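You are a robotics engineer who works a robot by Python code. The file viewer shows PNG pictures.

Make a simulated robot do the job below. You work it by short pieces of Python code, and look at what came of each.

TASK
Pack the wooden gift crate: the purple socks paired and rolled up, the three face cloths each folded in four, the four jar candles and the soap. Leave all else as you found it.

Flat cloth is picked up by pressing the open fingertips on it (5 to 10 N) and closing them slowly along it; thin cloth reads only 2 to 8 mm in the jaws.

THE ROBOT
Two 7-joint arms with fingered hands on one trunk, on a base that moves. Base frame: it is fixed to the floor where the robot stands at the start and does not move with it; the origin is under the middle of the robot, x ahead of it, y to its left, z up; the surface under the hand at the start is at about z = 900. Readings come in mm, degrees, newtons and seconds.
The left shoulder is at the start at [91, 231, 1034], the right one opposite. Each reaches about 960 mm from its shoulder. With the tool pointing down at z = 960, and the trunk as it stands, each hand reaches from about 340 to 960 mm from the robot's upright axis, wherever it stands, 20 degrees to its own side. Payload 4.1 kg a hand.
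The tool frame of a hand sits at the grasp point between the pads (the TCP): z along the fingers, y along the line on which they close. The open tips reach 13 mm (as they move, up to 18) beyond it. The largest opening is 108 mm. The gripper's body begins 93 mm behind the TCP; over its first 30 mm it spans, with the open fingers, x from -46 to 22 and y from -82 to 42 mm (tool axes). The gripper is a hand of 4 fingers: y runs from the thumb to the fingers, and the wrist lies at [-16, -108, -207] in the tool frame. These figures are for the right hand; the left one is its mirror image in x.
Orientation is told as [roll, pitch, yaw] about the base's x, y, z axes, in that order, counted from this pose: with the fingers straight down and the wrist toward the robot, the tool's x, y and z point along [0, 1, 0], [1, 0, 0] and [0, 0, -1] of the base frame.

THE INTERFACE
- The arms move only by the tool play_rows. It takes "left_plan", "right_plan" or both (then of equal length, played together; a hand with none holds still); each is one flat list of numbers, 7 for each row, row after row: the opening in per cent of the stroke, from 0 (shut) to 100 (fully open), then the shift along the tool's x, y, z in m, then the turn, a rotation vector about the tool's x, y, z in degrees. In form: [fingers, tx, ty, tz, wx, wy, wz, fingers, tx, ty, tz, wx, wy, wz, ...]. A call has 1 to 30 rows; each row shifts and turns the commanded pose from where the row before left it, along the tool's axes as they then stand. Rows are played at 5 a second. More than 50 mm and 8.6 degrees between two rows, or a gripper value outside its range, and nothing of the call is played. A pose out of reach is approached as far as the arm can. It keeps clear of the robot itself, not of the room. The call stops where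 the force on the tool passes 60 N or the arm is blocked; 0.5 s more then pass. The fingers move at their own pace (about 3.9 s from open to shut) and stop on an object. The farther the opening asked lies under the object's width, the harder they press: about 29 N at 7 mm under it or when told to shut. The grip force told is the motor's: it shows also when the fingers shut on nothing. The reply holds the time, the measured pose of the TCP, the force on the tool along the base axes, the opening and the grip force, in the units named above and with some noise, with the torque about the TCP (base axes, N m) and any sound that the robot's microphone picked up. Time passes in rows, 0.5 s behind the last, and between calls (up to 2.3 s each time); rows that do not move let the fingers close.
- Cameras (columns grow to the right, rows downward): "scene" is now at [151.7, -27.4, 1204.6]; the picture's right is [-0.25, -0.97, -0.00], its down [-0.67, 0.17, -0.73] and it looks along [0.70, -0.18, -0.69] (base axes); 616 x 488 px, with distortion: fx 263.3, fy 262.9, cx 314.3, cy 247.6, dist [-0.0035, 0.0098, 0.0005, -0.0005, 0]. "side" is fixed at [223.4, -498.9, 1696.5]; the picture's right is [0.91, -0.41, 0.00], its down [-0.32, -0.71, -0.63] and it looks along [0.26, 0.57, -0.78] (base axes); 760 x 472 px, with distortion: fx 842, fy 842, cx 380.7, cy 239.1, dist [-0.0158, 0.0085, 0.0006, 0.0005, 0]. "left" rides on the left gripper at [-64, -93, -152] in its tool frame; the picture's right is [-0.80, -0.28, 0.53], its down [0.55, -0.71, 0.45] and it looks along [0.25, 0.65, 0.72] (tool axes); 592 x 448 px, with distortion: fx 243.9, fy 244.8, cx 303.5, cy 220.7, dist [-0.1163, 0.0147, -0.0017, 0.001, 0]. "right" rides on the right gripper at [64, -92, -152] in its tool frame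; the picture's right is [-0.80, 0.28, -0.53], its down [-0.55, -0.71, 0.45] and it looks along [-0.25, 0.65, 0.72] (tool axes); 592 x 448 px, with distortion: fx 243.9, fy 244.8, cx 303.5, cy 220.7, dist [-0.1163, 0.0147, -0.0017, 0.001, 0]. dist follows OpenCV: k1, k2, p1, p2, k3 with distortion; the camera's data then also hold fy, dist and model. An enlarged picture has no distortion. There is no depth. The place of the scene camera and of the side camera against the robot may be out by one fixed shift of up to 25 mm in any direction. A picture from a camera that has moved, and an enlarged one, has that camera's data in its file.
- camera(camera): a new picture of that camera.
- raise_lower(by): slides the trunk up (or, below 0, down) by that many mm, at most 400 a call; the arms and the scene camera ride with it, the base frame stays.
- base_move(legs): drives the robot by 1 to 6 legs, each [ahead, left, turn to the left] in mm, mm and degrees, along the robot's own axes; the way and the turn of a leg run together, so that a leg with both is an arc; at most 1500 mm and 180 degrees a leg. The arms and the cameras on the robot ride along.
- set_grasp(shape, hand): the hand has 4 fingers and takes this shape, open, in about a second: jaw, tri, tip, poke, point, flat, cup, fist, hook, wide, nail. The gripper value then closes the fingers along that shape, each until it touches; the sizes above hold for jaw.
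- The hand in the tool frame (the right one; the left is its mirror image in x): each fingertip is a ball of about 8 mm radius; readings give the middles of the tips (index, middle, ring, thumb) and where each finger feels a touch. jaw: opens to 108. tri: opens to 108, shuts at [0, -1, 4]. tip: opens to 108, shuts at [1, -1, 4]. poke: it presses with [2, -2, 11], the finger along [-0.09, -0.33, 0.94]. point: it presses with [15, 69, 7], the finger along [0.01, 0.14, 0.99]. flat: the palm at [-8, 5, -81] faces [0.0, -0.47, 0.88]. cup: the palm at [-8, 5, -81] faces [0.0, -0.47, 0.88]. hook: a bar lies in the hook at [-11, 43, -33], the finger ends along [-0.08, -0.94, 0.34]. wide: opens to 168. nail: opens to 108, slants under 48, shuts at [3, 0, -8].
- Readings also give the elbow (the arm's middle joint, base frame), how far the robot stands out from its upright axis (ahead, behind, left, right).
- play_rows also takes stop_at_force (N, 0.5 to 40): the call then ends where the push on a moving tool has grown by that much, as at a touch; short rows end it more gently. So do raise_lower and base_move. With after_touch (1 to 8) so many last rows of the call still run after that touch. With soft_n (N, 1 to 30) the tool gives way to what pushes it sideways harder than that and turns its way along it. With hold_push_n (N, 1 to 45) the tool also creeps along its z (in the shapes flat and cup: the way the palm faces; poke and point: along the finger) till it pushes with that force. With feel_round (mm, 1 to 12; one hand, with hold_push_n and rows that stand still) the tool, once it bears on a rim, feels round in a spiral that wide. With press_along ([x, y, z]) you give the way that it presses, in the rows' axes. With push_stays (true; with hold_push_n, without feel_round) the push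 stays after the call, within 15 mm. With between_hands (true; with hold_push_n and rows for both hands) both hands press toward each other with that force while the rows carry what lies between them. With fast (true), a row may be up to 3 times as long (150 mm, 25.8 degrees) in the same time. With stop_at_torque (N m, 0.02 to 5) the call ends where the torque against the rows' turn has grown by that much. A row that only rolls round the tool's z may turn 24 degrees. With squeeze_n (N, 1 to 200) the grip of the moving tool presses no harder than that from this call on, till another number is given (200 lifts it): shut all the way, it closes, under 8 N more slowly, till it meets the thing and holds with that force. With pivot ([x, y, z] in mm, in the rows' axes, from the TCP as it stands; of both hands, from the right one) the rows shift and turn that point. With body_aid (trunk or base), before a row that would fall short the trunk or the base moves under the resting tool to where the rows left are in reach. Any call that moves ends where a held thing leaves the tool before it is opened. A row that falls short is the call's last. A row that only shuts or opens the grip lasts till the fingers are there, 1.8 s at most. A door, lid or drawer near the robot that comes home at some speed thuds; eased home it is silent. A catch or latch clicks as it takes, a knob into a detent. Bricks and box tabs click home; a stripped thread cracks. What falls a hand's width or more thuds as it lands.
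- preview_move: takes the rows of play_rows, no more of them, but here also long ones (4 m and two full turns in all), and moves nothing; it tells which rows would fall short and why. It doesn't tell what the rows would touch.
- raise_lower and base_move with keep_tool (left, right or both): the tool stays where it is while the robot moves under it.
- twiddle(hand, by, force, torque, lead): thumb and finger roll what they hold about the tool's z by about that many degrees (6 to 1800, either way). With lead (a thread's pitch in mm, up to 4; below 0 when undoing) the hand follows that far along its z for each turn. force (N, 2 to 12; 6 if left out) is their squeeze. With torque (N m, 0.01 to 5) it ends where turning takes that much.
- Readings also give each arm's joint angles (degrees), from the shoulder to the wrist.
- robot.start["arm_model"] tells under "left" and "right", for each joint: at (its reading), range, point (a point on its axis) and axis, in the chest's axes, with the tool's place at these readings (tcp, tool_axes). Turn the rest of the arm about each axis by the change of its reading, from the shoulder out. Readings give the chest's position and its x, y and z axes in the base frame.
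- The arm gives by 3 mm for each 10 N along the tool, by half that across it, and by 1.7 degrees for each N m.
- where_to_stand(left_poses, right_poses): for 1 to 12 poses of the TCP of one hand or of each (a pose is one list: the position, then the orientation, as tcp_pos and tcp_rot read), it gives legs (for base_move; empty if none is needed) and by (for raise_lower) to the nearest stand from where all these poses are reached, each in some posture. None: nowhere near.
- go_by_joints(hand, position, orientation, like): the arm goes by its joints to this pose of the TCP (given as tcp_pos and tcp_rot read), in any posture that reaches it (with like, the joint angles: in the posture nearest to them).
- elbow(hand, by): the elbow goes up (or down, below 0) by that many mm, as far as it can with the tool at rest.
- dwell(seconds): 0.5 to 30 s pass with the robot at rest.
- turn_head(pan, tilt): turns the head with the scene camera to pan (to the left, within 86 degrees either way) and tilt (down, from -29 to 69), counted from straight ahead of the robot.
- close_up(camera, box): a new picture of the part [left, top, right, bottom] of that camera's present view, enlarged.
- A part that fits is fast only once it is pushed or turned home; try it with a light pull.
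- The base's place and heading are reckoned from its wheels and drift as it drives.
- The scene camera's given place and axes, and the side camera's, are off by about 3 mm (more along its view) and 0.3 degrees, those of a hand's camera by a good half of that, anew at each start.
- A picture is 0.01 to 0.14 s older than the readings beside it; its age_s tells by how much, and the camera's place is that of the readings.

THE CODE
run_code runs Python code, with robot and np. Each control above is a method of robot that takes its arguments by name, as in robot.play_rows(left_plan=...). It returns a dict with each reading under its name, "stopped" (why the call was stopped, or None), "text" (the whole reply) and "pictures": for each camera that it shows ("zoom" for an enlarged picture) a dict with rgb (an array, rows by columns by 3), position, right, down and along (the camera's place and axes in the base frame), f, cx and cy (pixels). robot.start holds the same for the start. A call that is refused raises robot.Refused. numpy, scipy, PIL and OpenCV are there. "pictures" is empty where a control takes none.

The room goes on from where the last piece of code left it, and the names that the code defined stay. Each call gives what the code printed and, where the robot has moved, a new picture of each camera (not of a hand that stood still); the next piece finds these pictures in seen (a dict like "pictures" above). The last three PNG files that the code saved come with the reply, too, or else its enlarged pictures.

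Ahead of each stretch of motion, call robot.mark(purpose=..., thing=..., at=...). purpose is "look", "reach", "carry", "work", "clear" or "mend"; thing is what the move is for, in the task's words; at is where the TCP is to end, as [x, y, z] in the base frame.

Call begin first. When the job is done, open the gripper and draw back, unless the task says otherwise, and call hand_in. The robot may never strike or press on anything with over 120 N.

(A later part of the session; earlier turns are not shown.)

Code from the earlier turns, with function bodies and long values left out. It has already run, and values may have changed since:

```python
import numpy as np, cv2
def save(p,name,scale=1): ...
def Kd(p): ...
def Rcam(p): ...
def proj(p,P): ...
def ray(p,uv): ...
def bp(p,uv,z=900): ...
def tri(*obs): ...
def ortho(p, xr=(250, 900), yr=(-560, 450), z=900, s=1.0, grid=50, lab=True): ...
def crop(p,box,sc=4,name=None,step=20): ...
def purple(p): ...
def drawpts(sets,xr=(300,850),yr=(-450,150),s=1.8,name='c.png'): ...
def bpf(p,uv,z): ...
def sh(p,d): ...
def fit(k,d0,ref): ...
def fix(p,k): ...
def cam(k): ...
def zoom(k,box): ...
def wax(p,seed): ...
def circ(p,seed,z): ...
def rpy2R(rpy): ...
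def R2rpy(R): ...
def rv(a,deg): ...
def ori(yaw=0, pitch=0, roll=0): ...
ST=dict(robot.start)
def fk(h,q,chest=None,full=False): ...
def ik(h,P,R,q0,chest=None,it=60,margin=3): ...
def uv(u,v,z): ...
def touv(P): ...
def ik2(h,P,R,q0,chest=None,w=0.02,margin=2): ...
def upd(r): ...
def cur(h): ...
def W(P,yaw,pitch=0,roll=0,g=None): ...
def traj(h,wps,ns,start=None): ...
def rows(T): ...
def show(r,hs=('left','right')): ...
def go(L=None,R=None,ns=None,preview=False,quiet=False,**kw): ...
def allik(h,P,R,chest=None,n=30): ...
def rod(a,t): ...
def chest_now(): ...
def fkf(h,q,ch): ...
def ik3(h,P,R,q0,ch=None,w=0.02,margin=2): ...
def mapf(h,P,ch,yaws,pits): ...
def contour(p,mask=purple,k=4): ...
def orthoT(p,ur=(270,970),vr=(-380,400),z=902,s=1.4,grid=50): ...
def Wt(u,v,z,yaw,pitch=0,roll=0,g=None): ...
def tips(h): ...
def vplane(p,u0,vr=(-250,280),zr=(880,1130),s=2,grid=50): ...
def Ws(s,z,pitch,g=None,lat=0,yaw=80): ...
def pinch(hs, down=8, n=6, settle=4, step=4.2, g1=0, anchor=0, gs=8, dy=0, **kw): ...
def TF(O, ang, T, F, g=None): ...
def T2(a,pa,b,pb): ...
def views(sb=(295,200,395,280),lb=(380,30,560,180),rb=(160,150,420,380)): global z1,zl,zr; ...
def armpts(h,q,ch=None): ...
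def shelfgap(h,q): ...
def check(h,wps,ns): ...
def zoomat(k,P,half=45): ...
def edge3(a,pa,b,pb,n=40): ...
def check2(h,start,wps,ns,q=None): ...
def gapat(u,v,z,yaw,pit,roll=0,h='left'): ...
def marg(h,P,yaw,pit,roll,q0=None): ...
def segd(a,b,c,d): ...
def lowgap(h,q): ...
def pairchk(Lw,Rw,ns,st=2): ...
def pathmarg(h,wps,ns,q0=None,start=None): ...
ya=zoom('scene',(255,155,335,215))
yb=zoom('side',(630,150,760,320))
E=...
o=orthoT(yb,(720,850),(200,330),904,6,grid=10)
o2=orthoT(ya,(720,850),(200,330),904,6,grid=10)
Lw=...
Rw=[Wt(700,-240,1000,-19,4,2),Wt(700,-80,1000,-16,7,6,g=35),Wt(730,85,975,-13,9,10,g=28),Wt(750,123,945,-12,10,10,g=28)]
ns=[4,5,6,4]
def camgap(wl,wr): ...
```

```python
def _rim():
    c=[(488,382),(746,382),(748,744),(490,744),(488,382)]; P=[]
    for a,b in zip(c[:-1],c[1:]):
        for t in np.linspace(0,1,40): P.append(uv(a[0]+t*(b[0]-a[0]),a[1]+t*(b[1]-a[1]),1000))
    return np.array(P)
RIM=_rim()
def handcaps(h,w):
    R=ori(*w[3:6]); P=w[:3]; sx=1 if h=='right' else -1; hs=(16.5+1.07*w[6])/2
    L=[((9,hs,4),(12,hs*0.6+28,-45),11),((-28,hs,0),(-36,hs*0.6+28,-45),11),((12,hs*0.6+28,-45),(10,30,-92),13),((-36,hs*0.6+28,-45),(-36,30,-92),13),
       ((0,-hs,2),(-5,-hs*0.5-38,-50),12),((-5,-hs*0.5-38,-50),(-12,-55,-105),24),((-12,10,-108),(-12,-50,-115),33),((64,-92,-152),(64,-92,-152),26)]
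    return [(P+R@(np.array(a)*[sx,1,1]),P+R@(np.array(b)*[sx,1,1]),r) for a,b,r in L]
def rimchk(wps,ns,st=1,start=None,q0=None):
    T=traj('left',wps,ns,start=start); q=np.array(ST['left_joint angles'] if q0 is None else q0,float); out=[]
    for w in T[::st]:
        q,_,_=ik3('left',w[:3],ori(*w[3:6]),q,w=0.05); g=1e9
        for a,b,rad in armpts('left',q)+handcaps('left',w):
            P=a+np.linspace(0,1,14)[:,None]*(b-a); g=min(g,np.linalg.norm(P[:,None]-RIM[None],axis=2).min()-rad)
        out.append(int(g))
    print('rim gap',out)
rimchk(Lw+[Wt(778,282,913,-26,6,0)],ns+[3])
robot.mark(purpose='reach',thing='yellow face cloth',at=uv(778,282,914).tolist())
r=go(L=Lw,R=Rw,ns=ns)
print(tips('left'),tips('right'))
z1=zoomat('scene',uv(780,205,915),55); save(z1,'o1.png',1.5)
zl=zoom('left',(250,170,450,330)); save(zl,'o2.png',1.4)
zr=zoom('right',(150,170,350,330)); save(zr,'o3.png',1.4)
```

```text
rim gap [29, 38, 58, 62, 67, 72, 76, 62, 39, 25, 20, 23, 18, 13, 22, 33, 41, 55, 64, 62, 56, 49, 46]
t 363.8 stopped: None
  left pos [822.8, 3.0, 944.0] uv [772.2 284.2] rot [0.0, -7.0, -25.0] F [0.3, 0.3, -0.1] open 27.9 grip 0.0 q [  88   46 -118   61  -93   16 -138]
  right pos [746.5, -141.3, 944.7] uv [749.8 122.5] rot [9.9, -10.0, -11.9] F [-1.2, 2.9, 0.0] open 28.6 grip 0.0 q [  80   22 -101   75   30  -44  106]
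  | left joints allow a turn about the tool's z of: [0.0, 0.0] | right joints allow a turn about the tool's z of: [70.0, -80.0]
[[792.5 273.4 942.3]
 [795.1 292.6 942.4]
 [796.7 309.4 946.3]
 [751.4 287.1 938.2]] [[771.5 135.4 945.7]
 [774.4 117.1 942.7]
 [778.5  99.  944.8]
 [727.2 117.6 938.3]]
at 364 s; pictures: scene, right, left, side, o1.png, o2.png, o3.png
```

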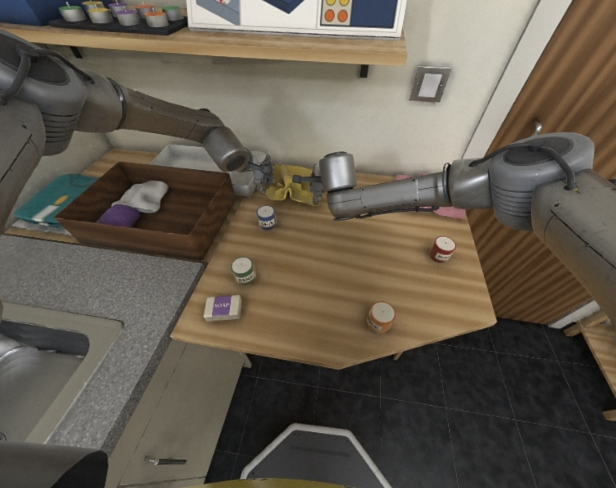

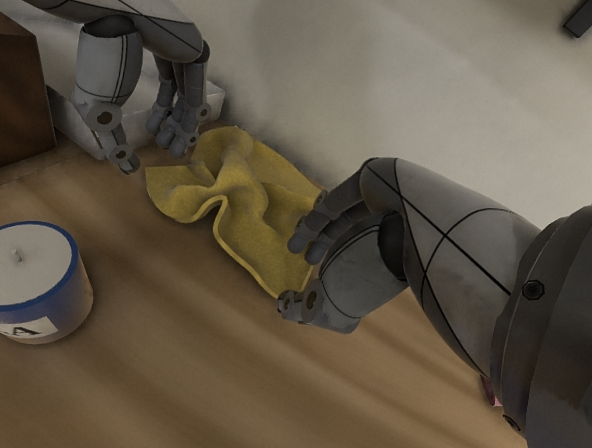

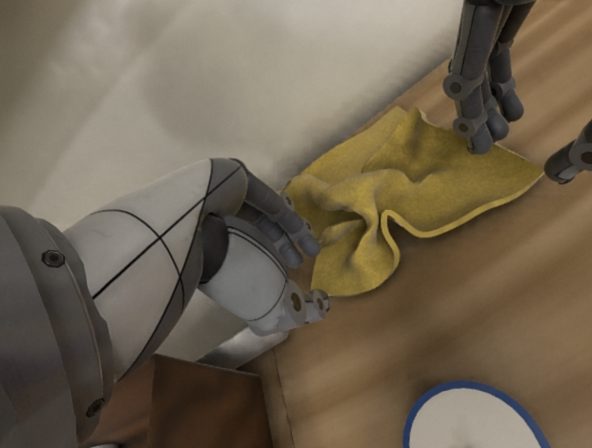

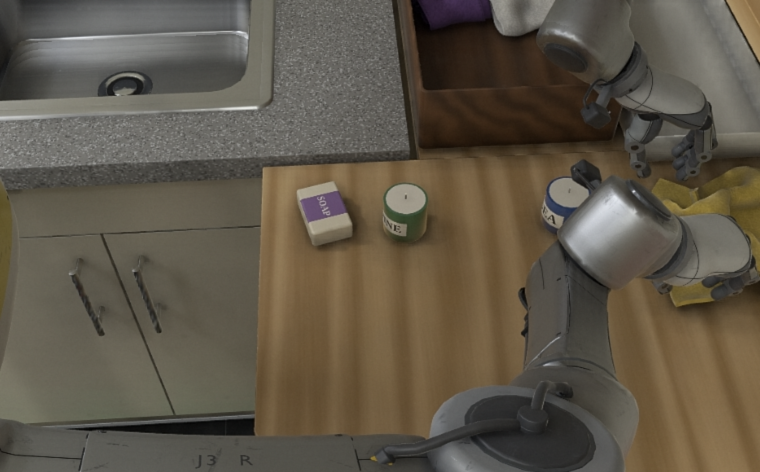

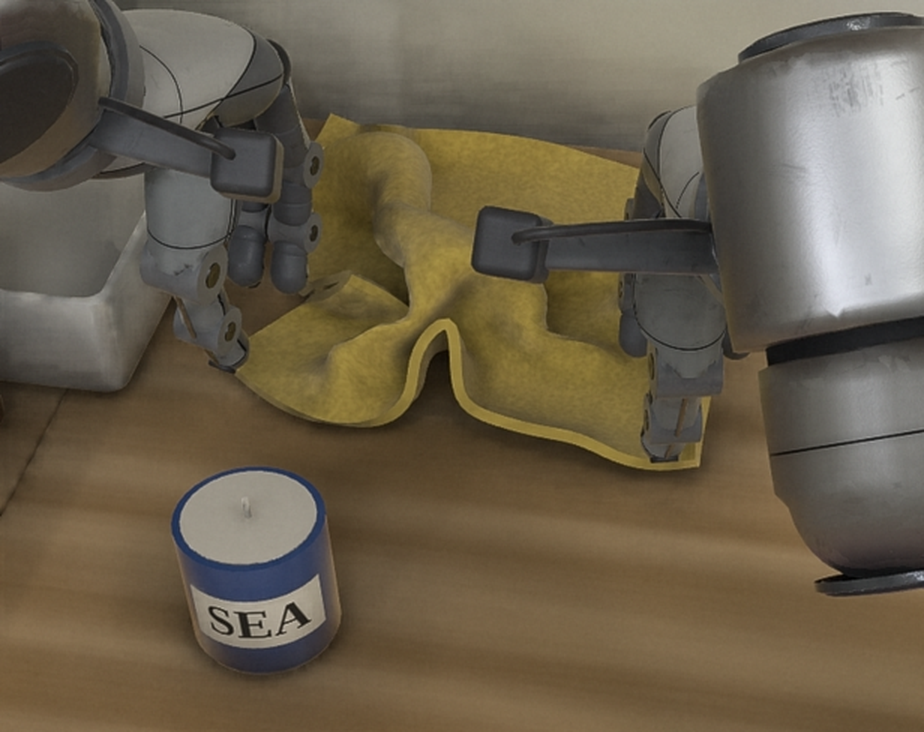

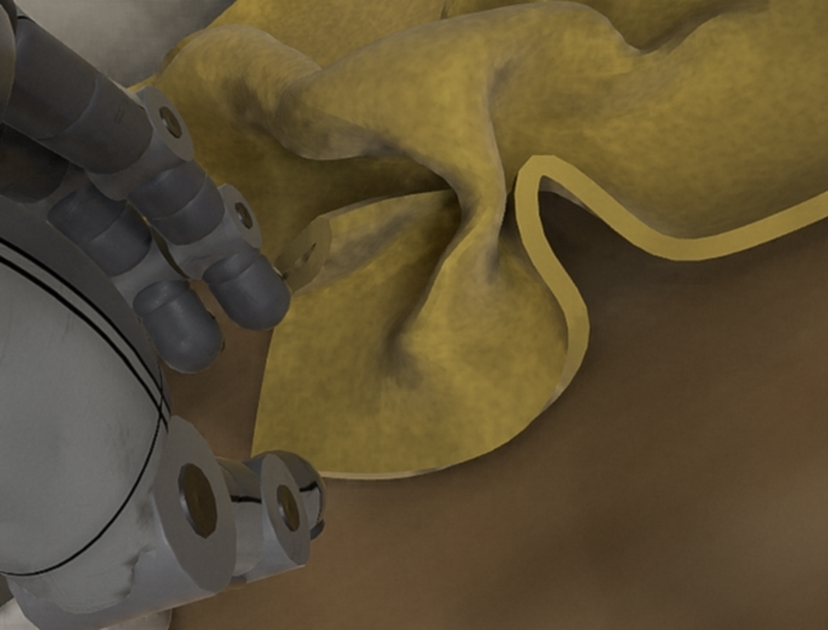

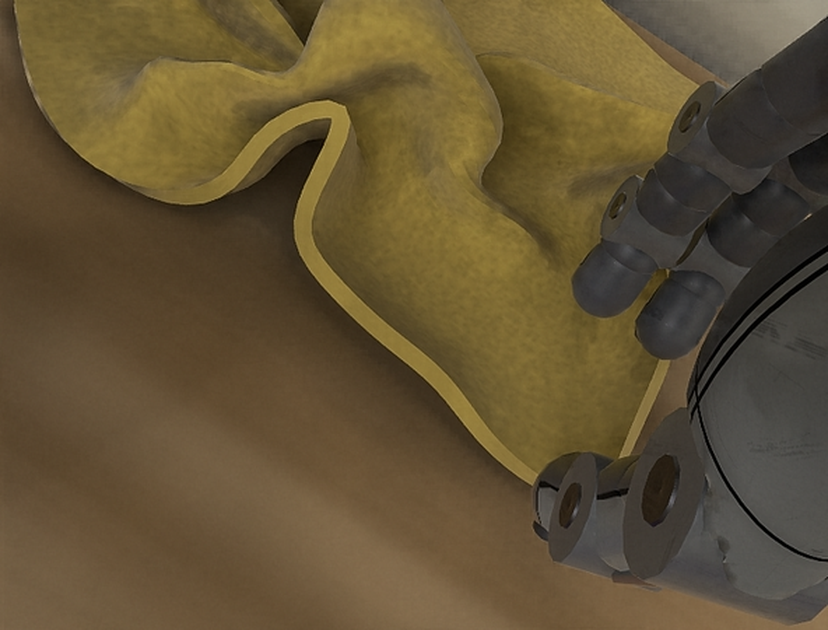

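```python
r=go(L=[Wt(775.5,278,919,-25,6.5,0,g=25)],R=[Wt(751,127.5,919.5,-12,10,10,g=28)],ns=[4],quiet=True)
print(tips('left'),tips('right'))
r=pinch(['left','right'],down=5,n=6,settle=3,anchor=1,gs=5,squeeze_n=10)
z1=zoomat('side',uv(765,205,915),80); save(z1,'o1.png',1.3)
zl=zoom('left',(250,170,450,330)); save(zl,'o2.png',1.4)
zr=zoom('right',(80,100,350,330)); save(zr,'o3.png',1.6)
```

```text
[[795.5 267.  917.2]
 [798.2 286.1 917.2]
 [799.8 302.9 921. ]
 [754.4 280.6 913.6]] [[773.4 140.1 920.6]
 [776.3 121.8 917.6]
 [780.4 103.7 919.7]
 [729.1 122.3 913.2]]
t 368.3 stopped: None
  left pos [833.0, -8.6, 914.4] uv [785.7 276.8] rot [-0.3, -6.5, -24.9] F [-0.7, 1.1, 6.3] open 9.7 grip 9.9 q [  82   42 -113   53  -86   16 -148]
  right pos [762.7, -139.5, 912.6] uv [764.4 129.8] rot [9.8, -10.3, -11.9] F [-1.7, 3.1, 7.6] open 13.3 grip 10.3 q [  77   17 -101   65   30  -40  103]
  | left_mean force: [-1.05, 1.18, 5.83] | right_mean force: [-1.47, 2.97, 5.26] | left joints allow a turn about the tool's z of: [0.0, 0.0] | right joints allow a turn about the tool's z of: [60.0, -70.0]
  tips left [[-9.9, 11.7, 3.9], [10.2, 10.4, 2.5], [27.2, 8.7, -0.3], [0.2, -7.4, 0.4]] [[796.9, 265.9, 911.9], [797.2, 286.1, 913.0], [796.6, 303.2, 915.5], [778.4, 277.6, 913.2]]
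  tips right [[8.3, 10.8, 2.8], [-10.1, 11.7, 2.1], [-27.1, 10.3, -0.4], [1.4, -8.3, 2.0]] [[774.0, 139.9, 913.2], [777.8, 122.0, 911.0], [779.0, 104.8, 910.3], [756.4, 130.4, 909.4]]
at 368 s; pictures: scene, right, left, side, o1.png, o2.png, o3.png
```

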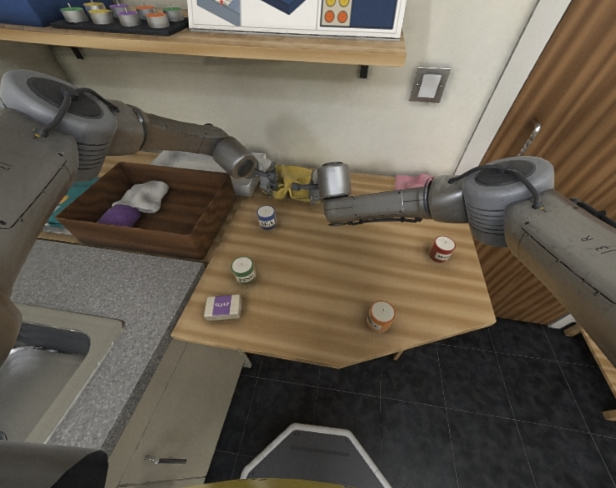

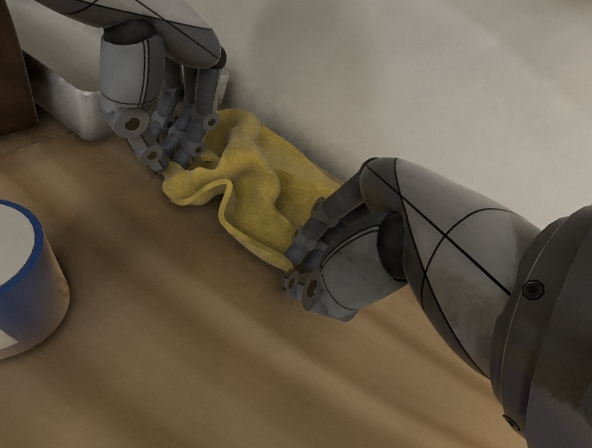

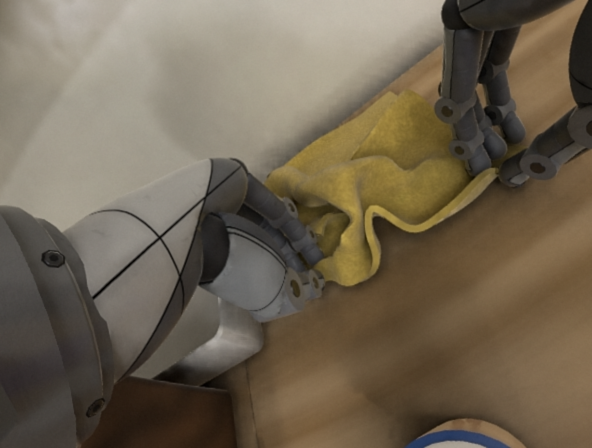

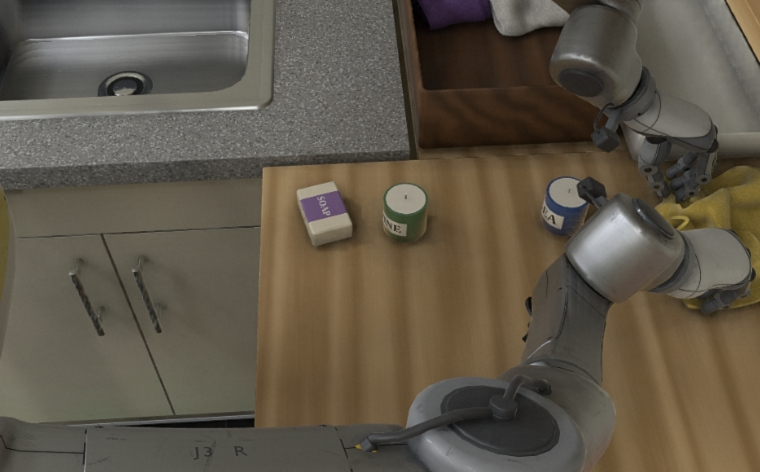

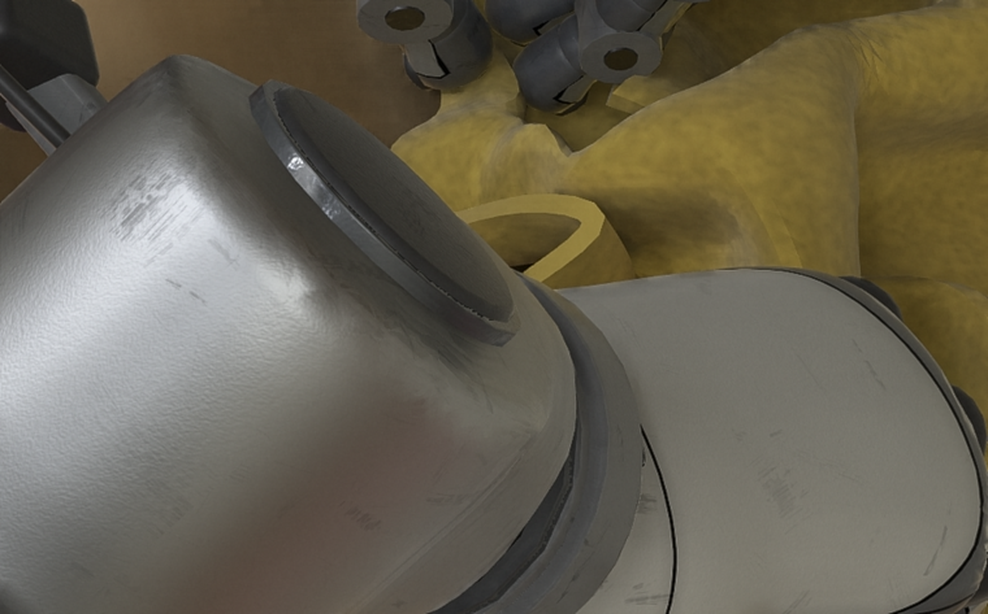

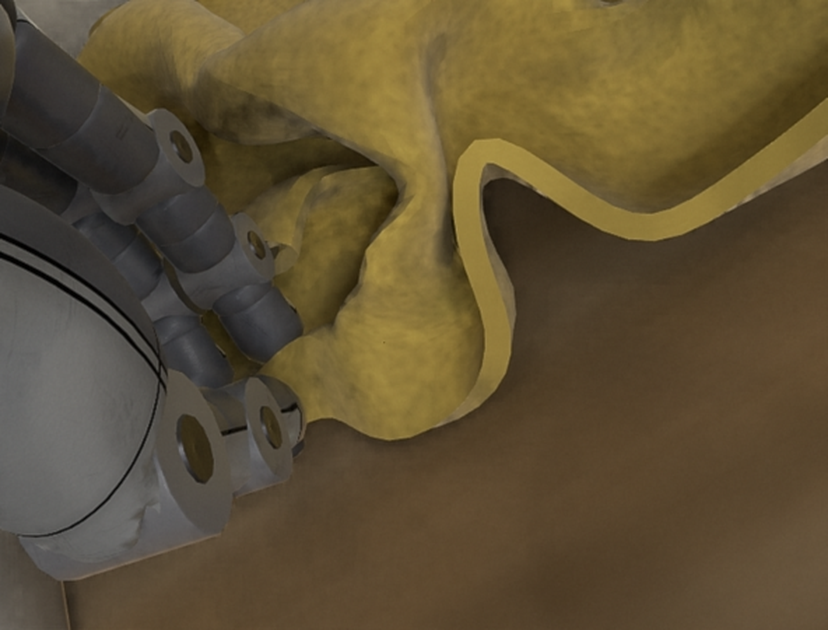

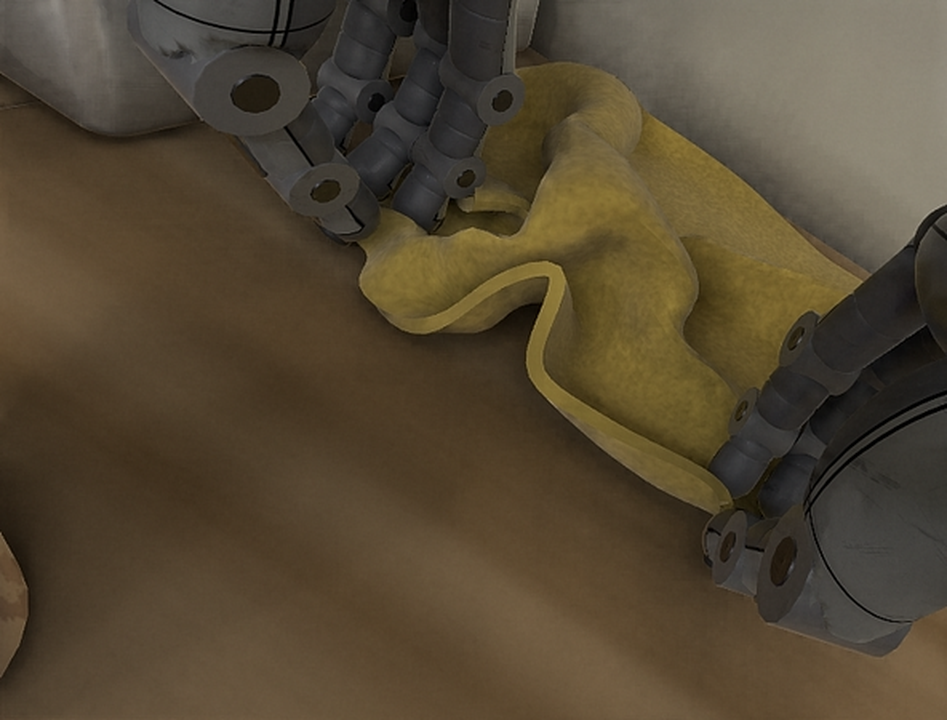

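```python
zl=zoom('left',(450,120,560,210)); save(zl,'o1.png',1.6)
zr=zoom('right',(255,230,345,310)); save(zr,'o2.png',1.4)
zs=zoom('side',(660,270,750,326)); save(zs,'o3.png',1.2)
```

```text
at 368 s; pictures: o1.png, o2.png, o3.png
```

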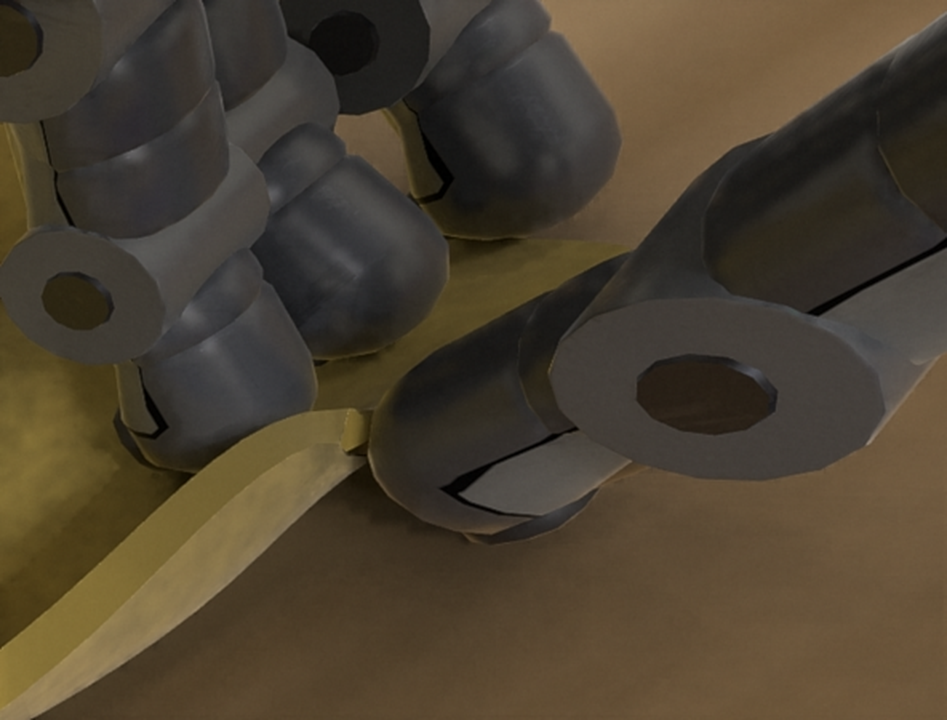

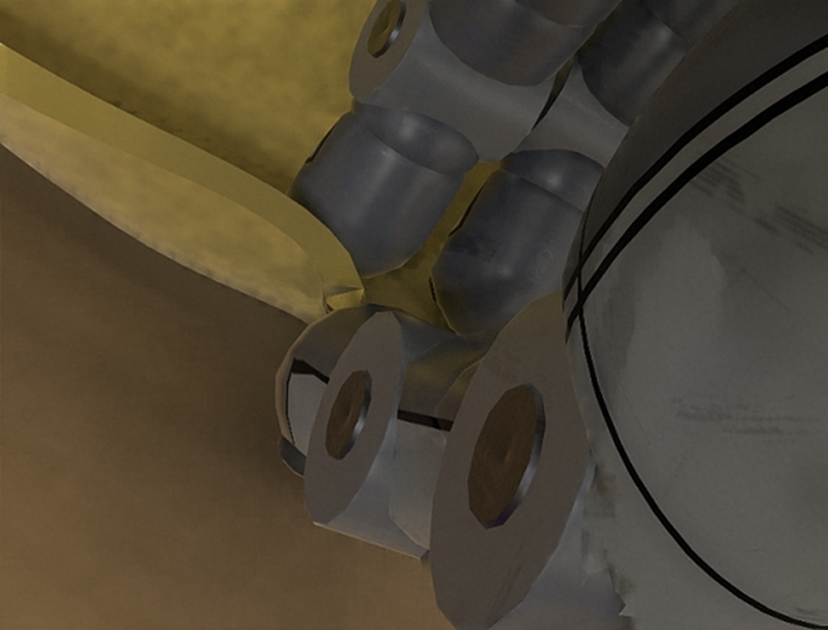

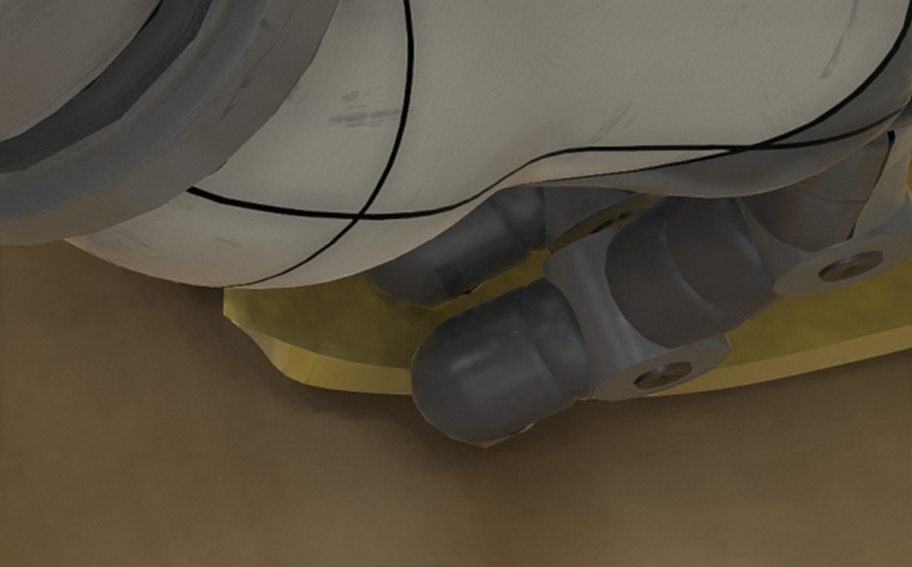

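```python
zl=zoom('left',(370,70,560,240)); crop(zl,(0,0,592,448),1.7,'o1.png',50)
zr=zoom('right',(190,130,390,310)); crop(zr,(0,0,592,448),1.5,'o2.png',50)
zs=zoom('side',(670,220,760,326)); crop(zs,(0,0,760,472),1.3,'o3.png',50)
for p in [(772,131,905),(812,146,905),(812,127,905),(830,135,905)]:
    print(p,proj(zl,uv(*p)).round(),proj(zr,uv(*p)).round(),proj(zs,uv(*p)).round())
```

```text
(772, 131, 905) [[315. 273.]] [[318. 338.]] [[432. 313.]]
(812, 146, 905) [[173. 252.]] [[322. 247.]] [[567. 256.]]
(812, 127, 905) [[221. 216.]] [[363. 274.]] [[592. 316.]]
(830, 135, 905) [[165. 213.]] [[359. 237.]] [[650. 286.]]
at 368 s; pictures: o1.png, o2.png, o3.png
```

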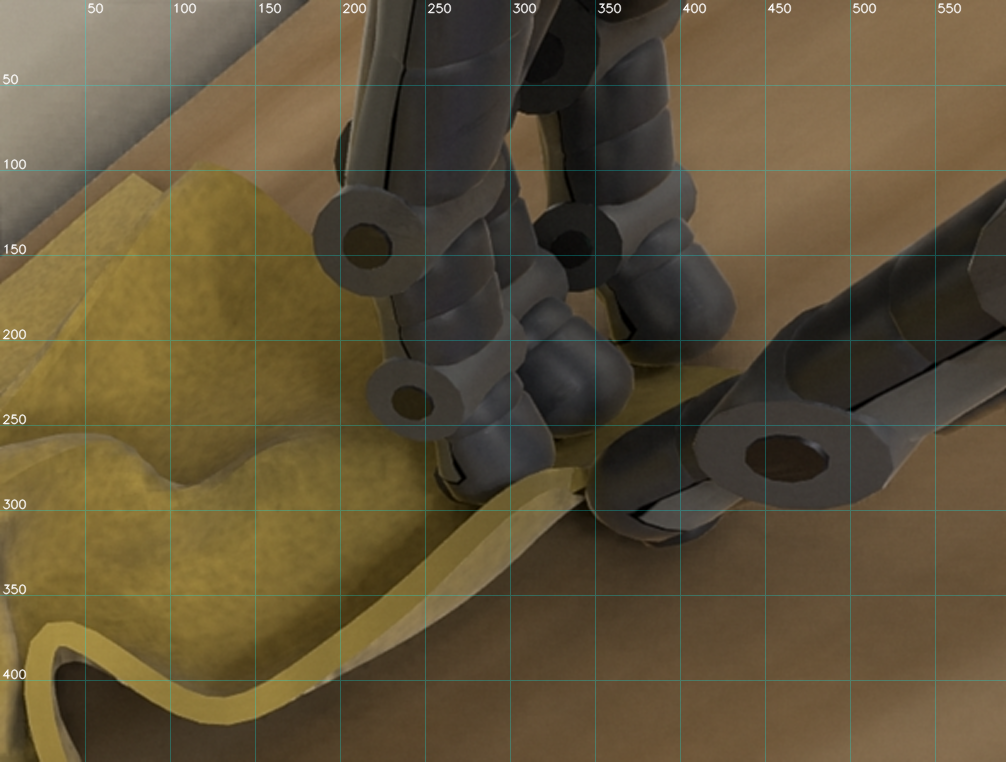

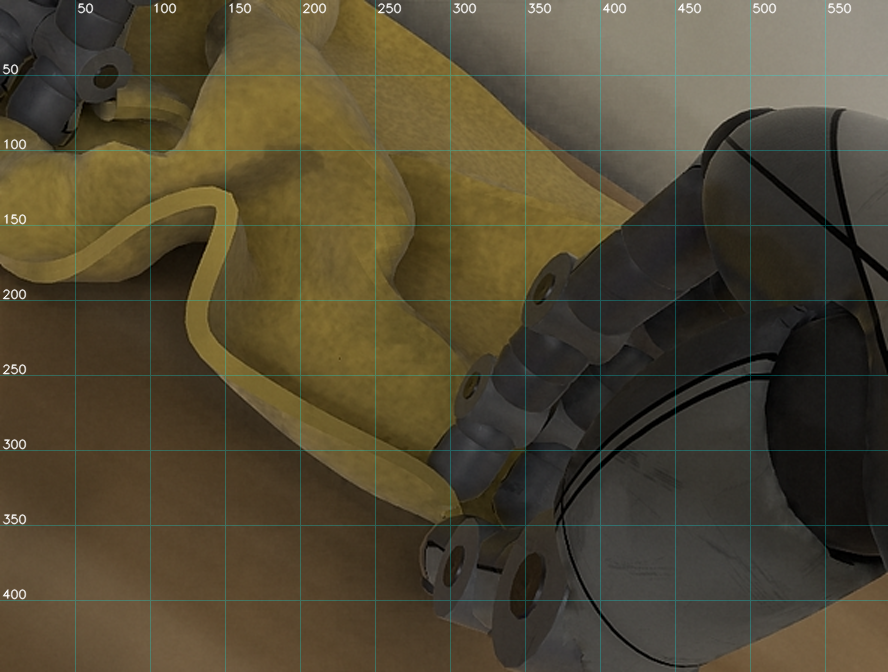

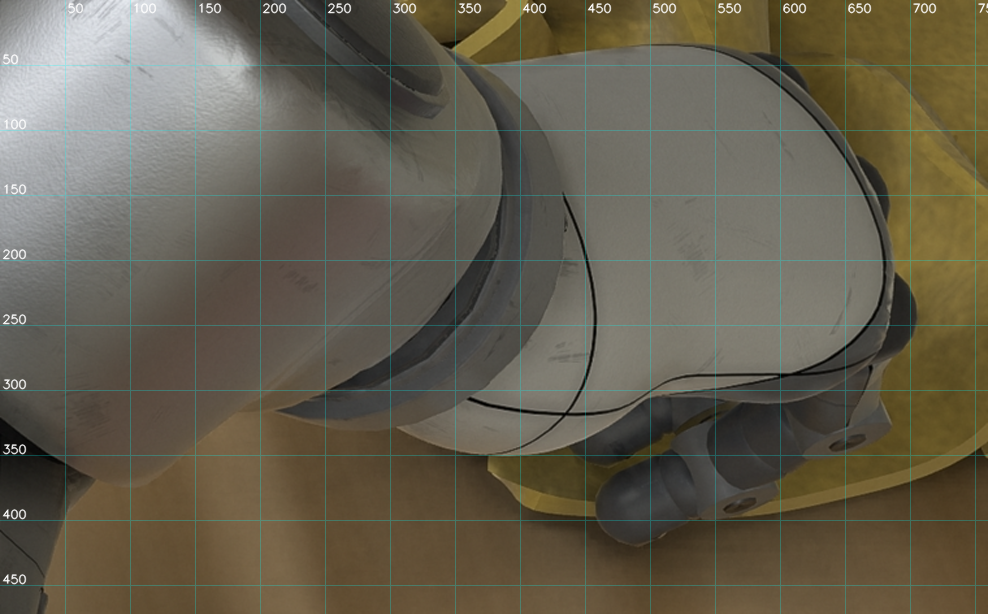

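```python
robot.mark(purpose='mend',thing='yellow face cloth',at=uv(790,126,915).tolist())
Rw=[Wt(768,129,930,-13,8,9,g=14),Wt(786,126,934,-17,3,6,g=28),Wt(790,126,921,-18,2,5,g=28)]
print(camgap(cur('left'),Rw[-1]))
r=go(R=Rw,ns=[2,3,2],quiet=True); print(r['stopped'],tips('right'))
zl=zoom('left',(370,70,560,240)); save(zl,'o1.png',1.5)
```

```text
57.0
None [[811.9 136.8 915.2]
 [812.4 118.8 913.1]
 [814.1 100.2 915.7]
 [767.1 124.8 914.1]]
at 370 s; pictures: scene, right, left, side, o1.png
```

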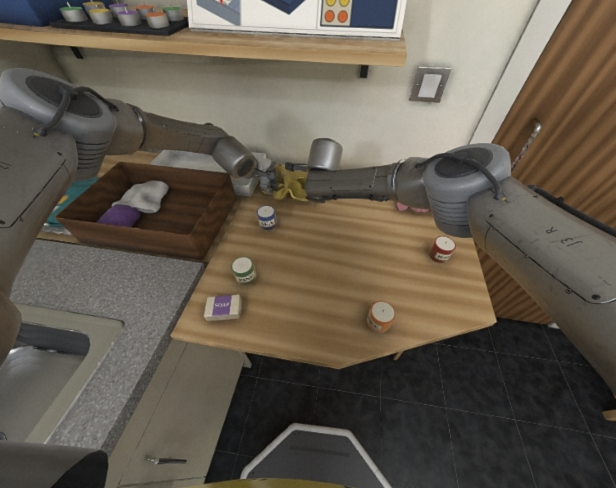

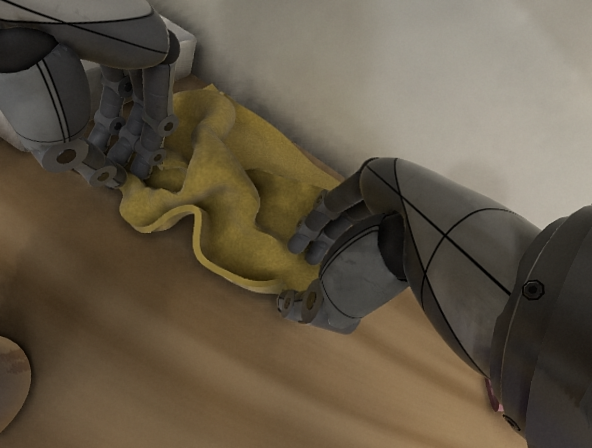

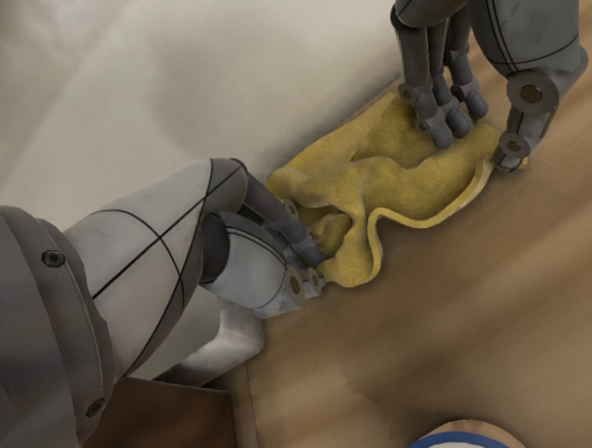

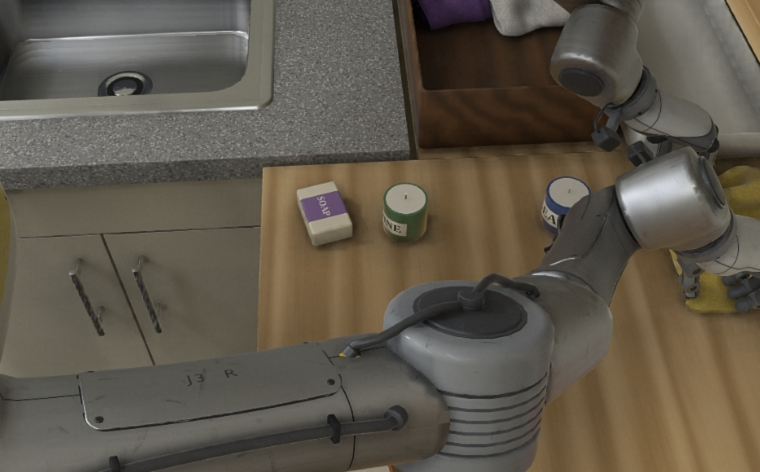

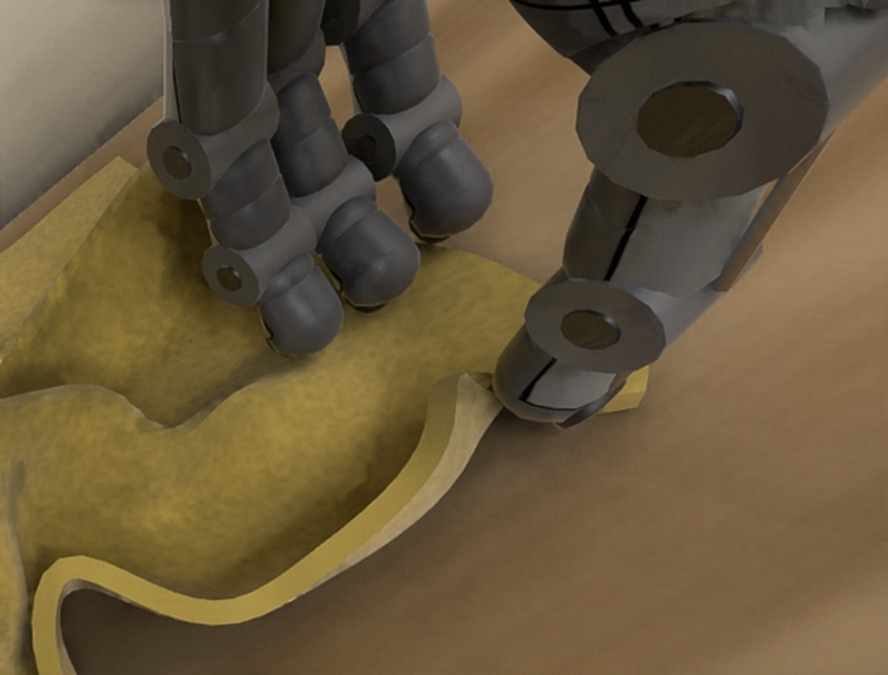

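```python
zr=zoom('right',(220,230,350,335)); save(zr,'o1.png',1.5)
zs=zoom('side',(660,250,760,326)); save(zs,'o2.png',1.3)
print(touv(bp(zl,(640/1.5,403/1.5),903)),touv(bp(zl,(595/1.5,412/1.5),903)),touv(bp(zl,(497/1.5,400/1.5),905)),touv(bp(zl,(465/1.5,375/1.5),915)))
print(ST['right_ft_force'],ST['right_tcp_pos'])
```

```text
[[755.8 115.6 903. ]] [[759.2 120.2 903. ]] [[771.4 126.9 905. ]] [[773.1 131.6 915. ]]
[0.2, 2.1, 1.9] [785.5, -151.3, 917.6]
at 370 s; pictures: o1.png, o2.png
```

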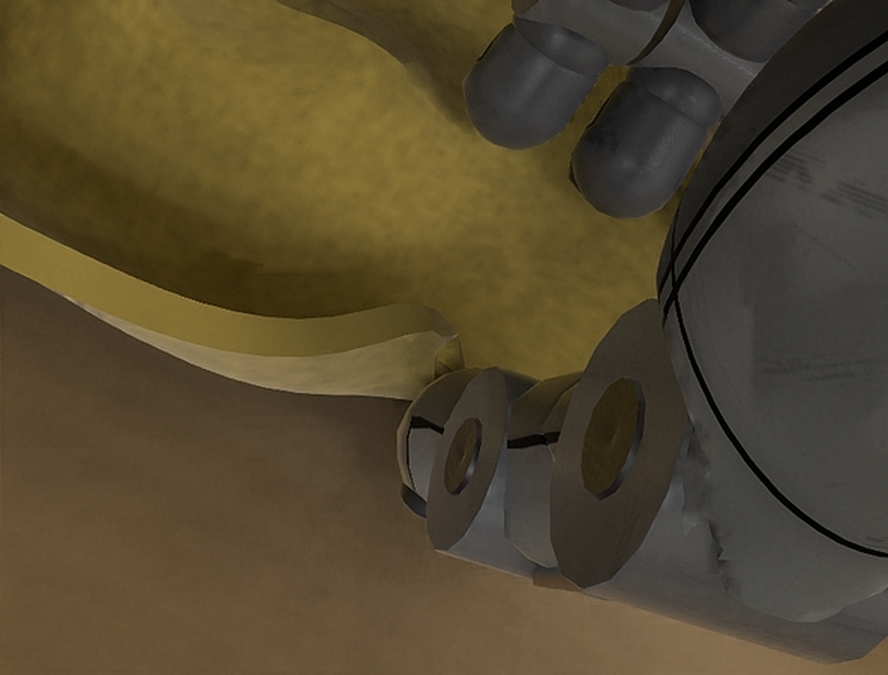

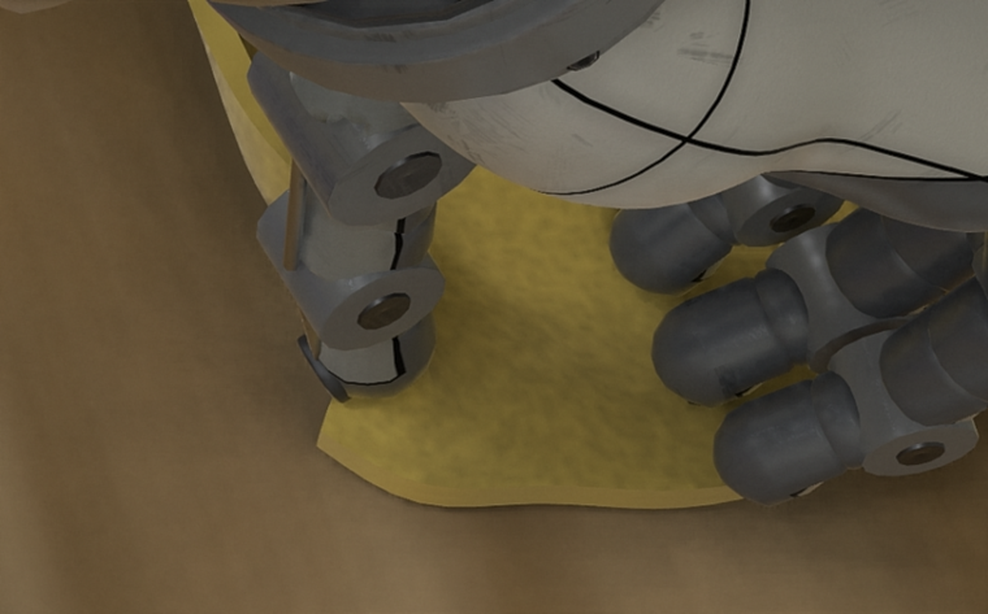

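```python
r=go(R=[Wt(795.5,123,919,-18,2,4,g=28)],ns=[2],quiet=True)
r=pinch(['right'],down=4,n=6,settle=2,anchor=0,gs=5,squeeze_n=10)
zl=zoom('left',(370,70,560,240)); save(zl,'o1.png',1.5)
zs=zoom('side',(660,250,760,326)); save(zs,'o2.png',1.3)
```

```text
t 375.7 stopped: None
  right pos [791.3, -157.9, 914.3] uv [797.6 122.3] rot [4.1, -2.0, -18.2] F [1.0, 2.0, 6.1] open 13.1 grip 10.2 q [  81    7 -101   46   57  -44   83]
  | left_mean force: [-0.67, -0.52, 7.27] | right_mean force: [0.3, 2.53, 6.38] | right joints allow a turn about the tool's z of: [20.0, -30.0]
  tips right [[8.0, 12.2, 3.5], [-9.7, 13.3, 3.3], [-27.0, 10.8, -0.2], [1.0, -8.5, 1.2]] [[809.6, 130.9, 911.8], [811.3, 113.3, 910.8], [809.3, 95.7, 912.9], [789.1, 123.1, 912.9]]
at 376 s; pictures: scene, right, left, side, o1.png, o2.png
```

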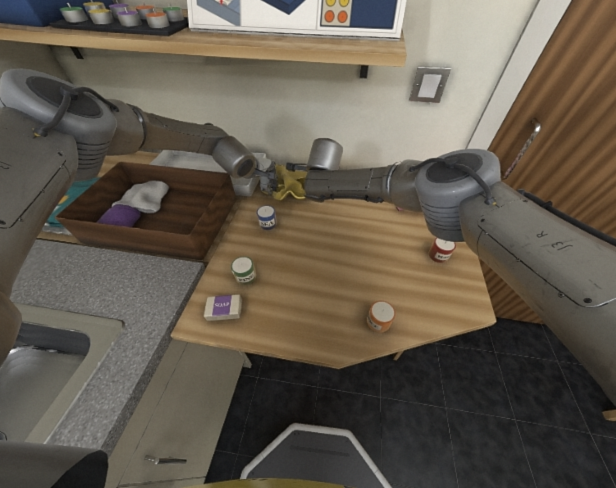

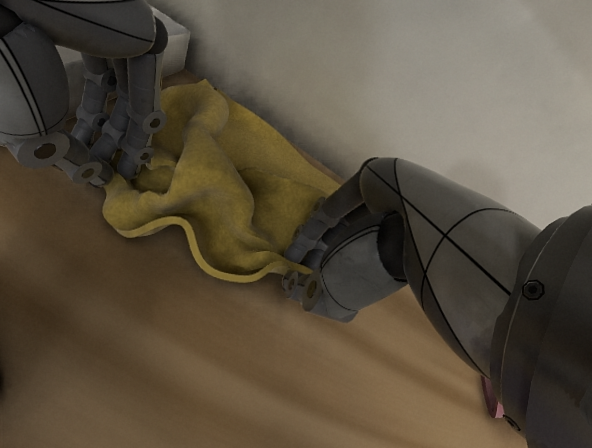

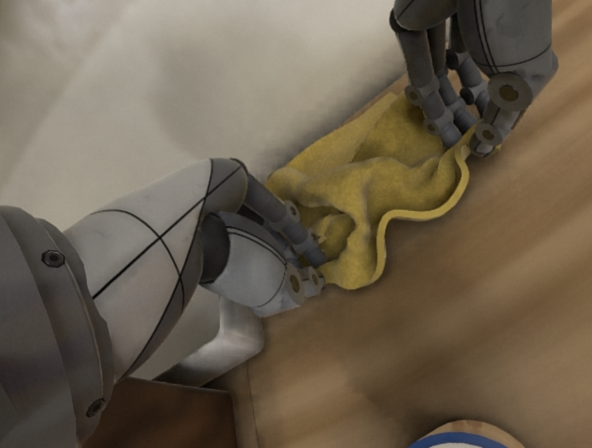

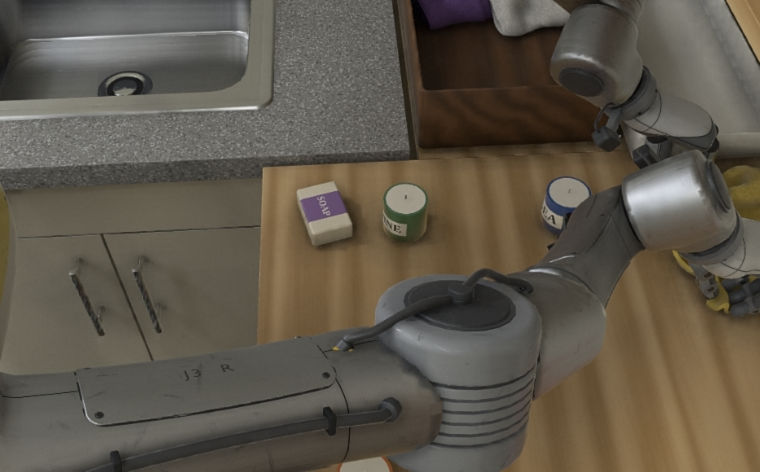

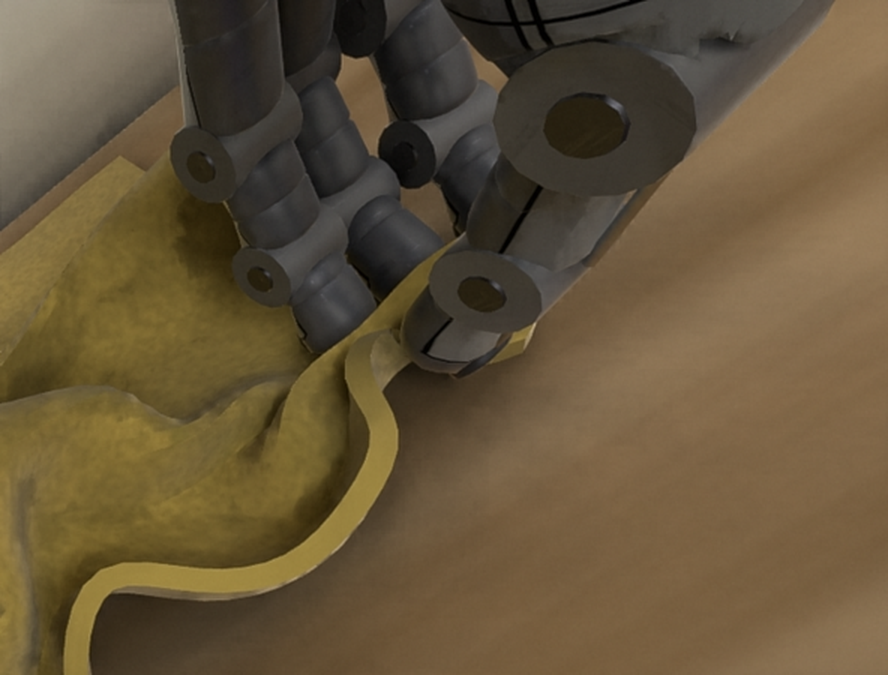

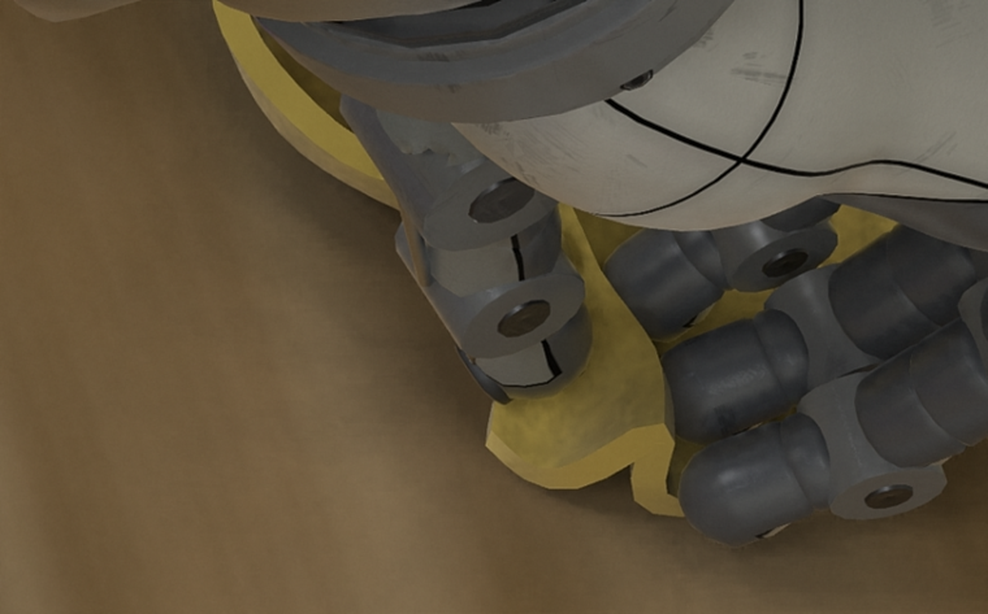

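```python
Lw=[Wt(770,262,945,-24,8,-2),Wt(715,200,1000,-20,12,-4),Wt(655,135,1065,-18,10,-6),Wt(605,112,1120,-15,0,-6)]
Rw=[Wt(772,90,945,-19,4,5),Wt(712,0,1000,-21,6,6),Wt(655,-72,1065,-23,4,6),Wt(605,-98,1120,-25,-2,6)]
ns=[3,4,4,4]
go(L=Lw,R=Rw,ns=ns,preview=True); pairchk(Lw,Rw,ns,2)
robot.mark(purpose='work',thing='yellow face cloth',at=uv(605,112,1120).tolist())
r=go(L=Lw[:2],R=Rw[:2],ns=[3,4])
z1=zoomat('scene',uv(750,130,960),75); save(z1,'o1.png',1.5)
```

```text
left max step 29.6 max turn 3.5
right max step 33.3 max turn 2.1
every row is in reach
left fingertips at the last pose, as now bent (base frame): [[615.0, -115.0, 1111.0], [614.0, -94.0, 1112.0], [616.0, -78.0, 1112.0], [601.0, -102.0, 1114.0]]
right fingertips at the last pose, as now bent (base frame): [[548.0, -296.0, 1113.0], [541.0, -313.0, 1112.0], [532.0, -327.0, 1113.0], [526.0, -294.0, 1116.0]]
0 arms 68 | shelf 94 117 | low ('sea', 44) ('table', 90)
2 arms 80 | shelf 78 101 | low ('sea', 52) ('table', 106)
4 arms 98 | shelf 57 84 | low ('sea', 66) ('table', 130)
6 arms 112 | shelf 42 76 | low ('sea', 89) ('table', 156)
8 arms 121 | shelf 43 75 | low ('sea', 122) ('spice', 163)
10 arms 124 | shelf 56 85 | low ('sea', 167) ('spice', 188)
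12 arms 124 | shelf 75 94 | low ('sea', 212) ('spice', 221)
14 arms 124 | shelf 81 96 | low ('sea', 256) ('berry', 253)
15 arms 124 | shelf 83 98 | low ('sea', 264) ('berry', 258)
t 378.4 stopped: None
  left pos [740.0, -57.3, 995.9] uv [715.  199.3] rot [-3.7, -11.9, -20.1] F [0.3, -1.0, 0.0] open 0.0 grip 9.9 q [  94   49 -109   88 -135   36  -89]
  right pos [667.5, -243.1, 996.1] uv [710.4  -0.1] rot [6.0, -5.8, -20.9] F [-0.1, 2.3, -2.1] open 9.0 grip 10.0 q [ 83  40 -99  99  36 -60 107]
  | left joints allow a turn about the tool's z of: [120.0, -150.0] | right joints allow a turn about the tool's z of: [120.0, -130.0]
at 378 s; pictures: scene, right, left, side, o1.png
```

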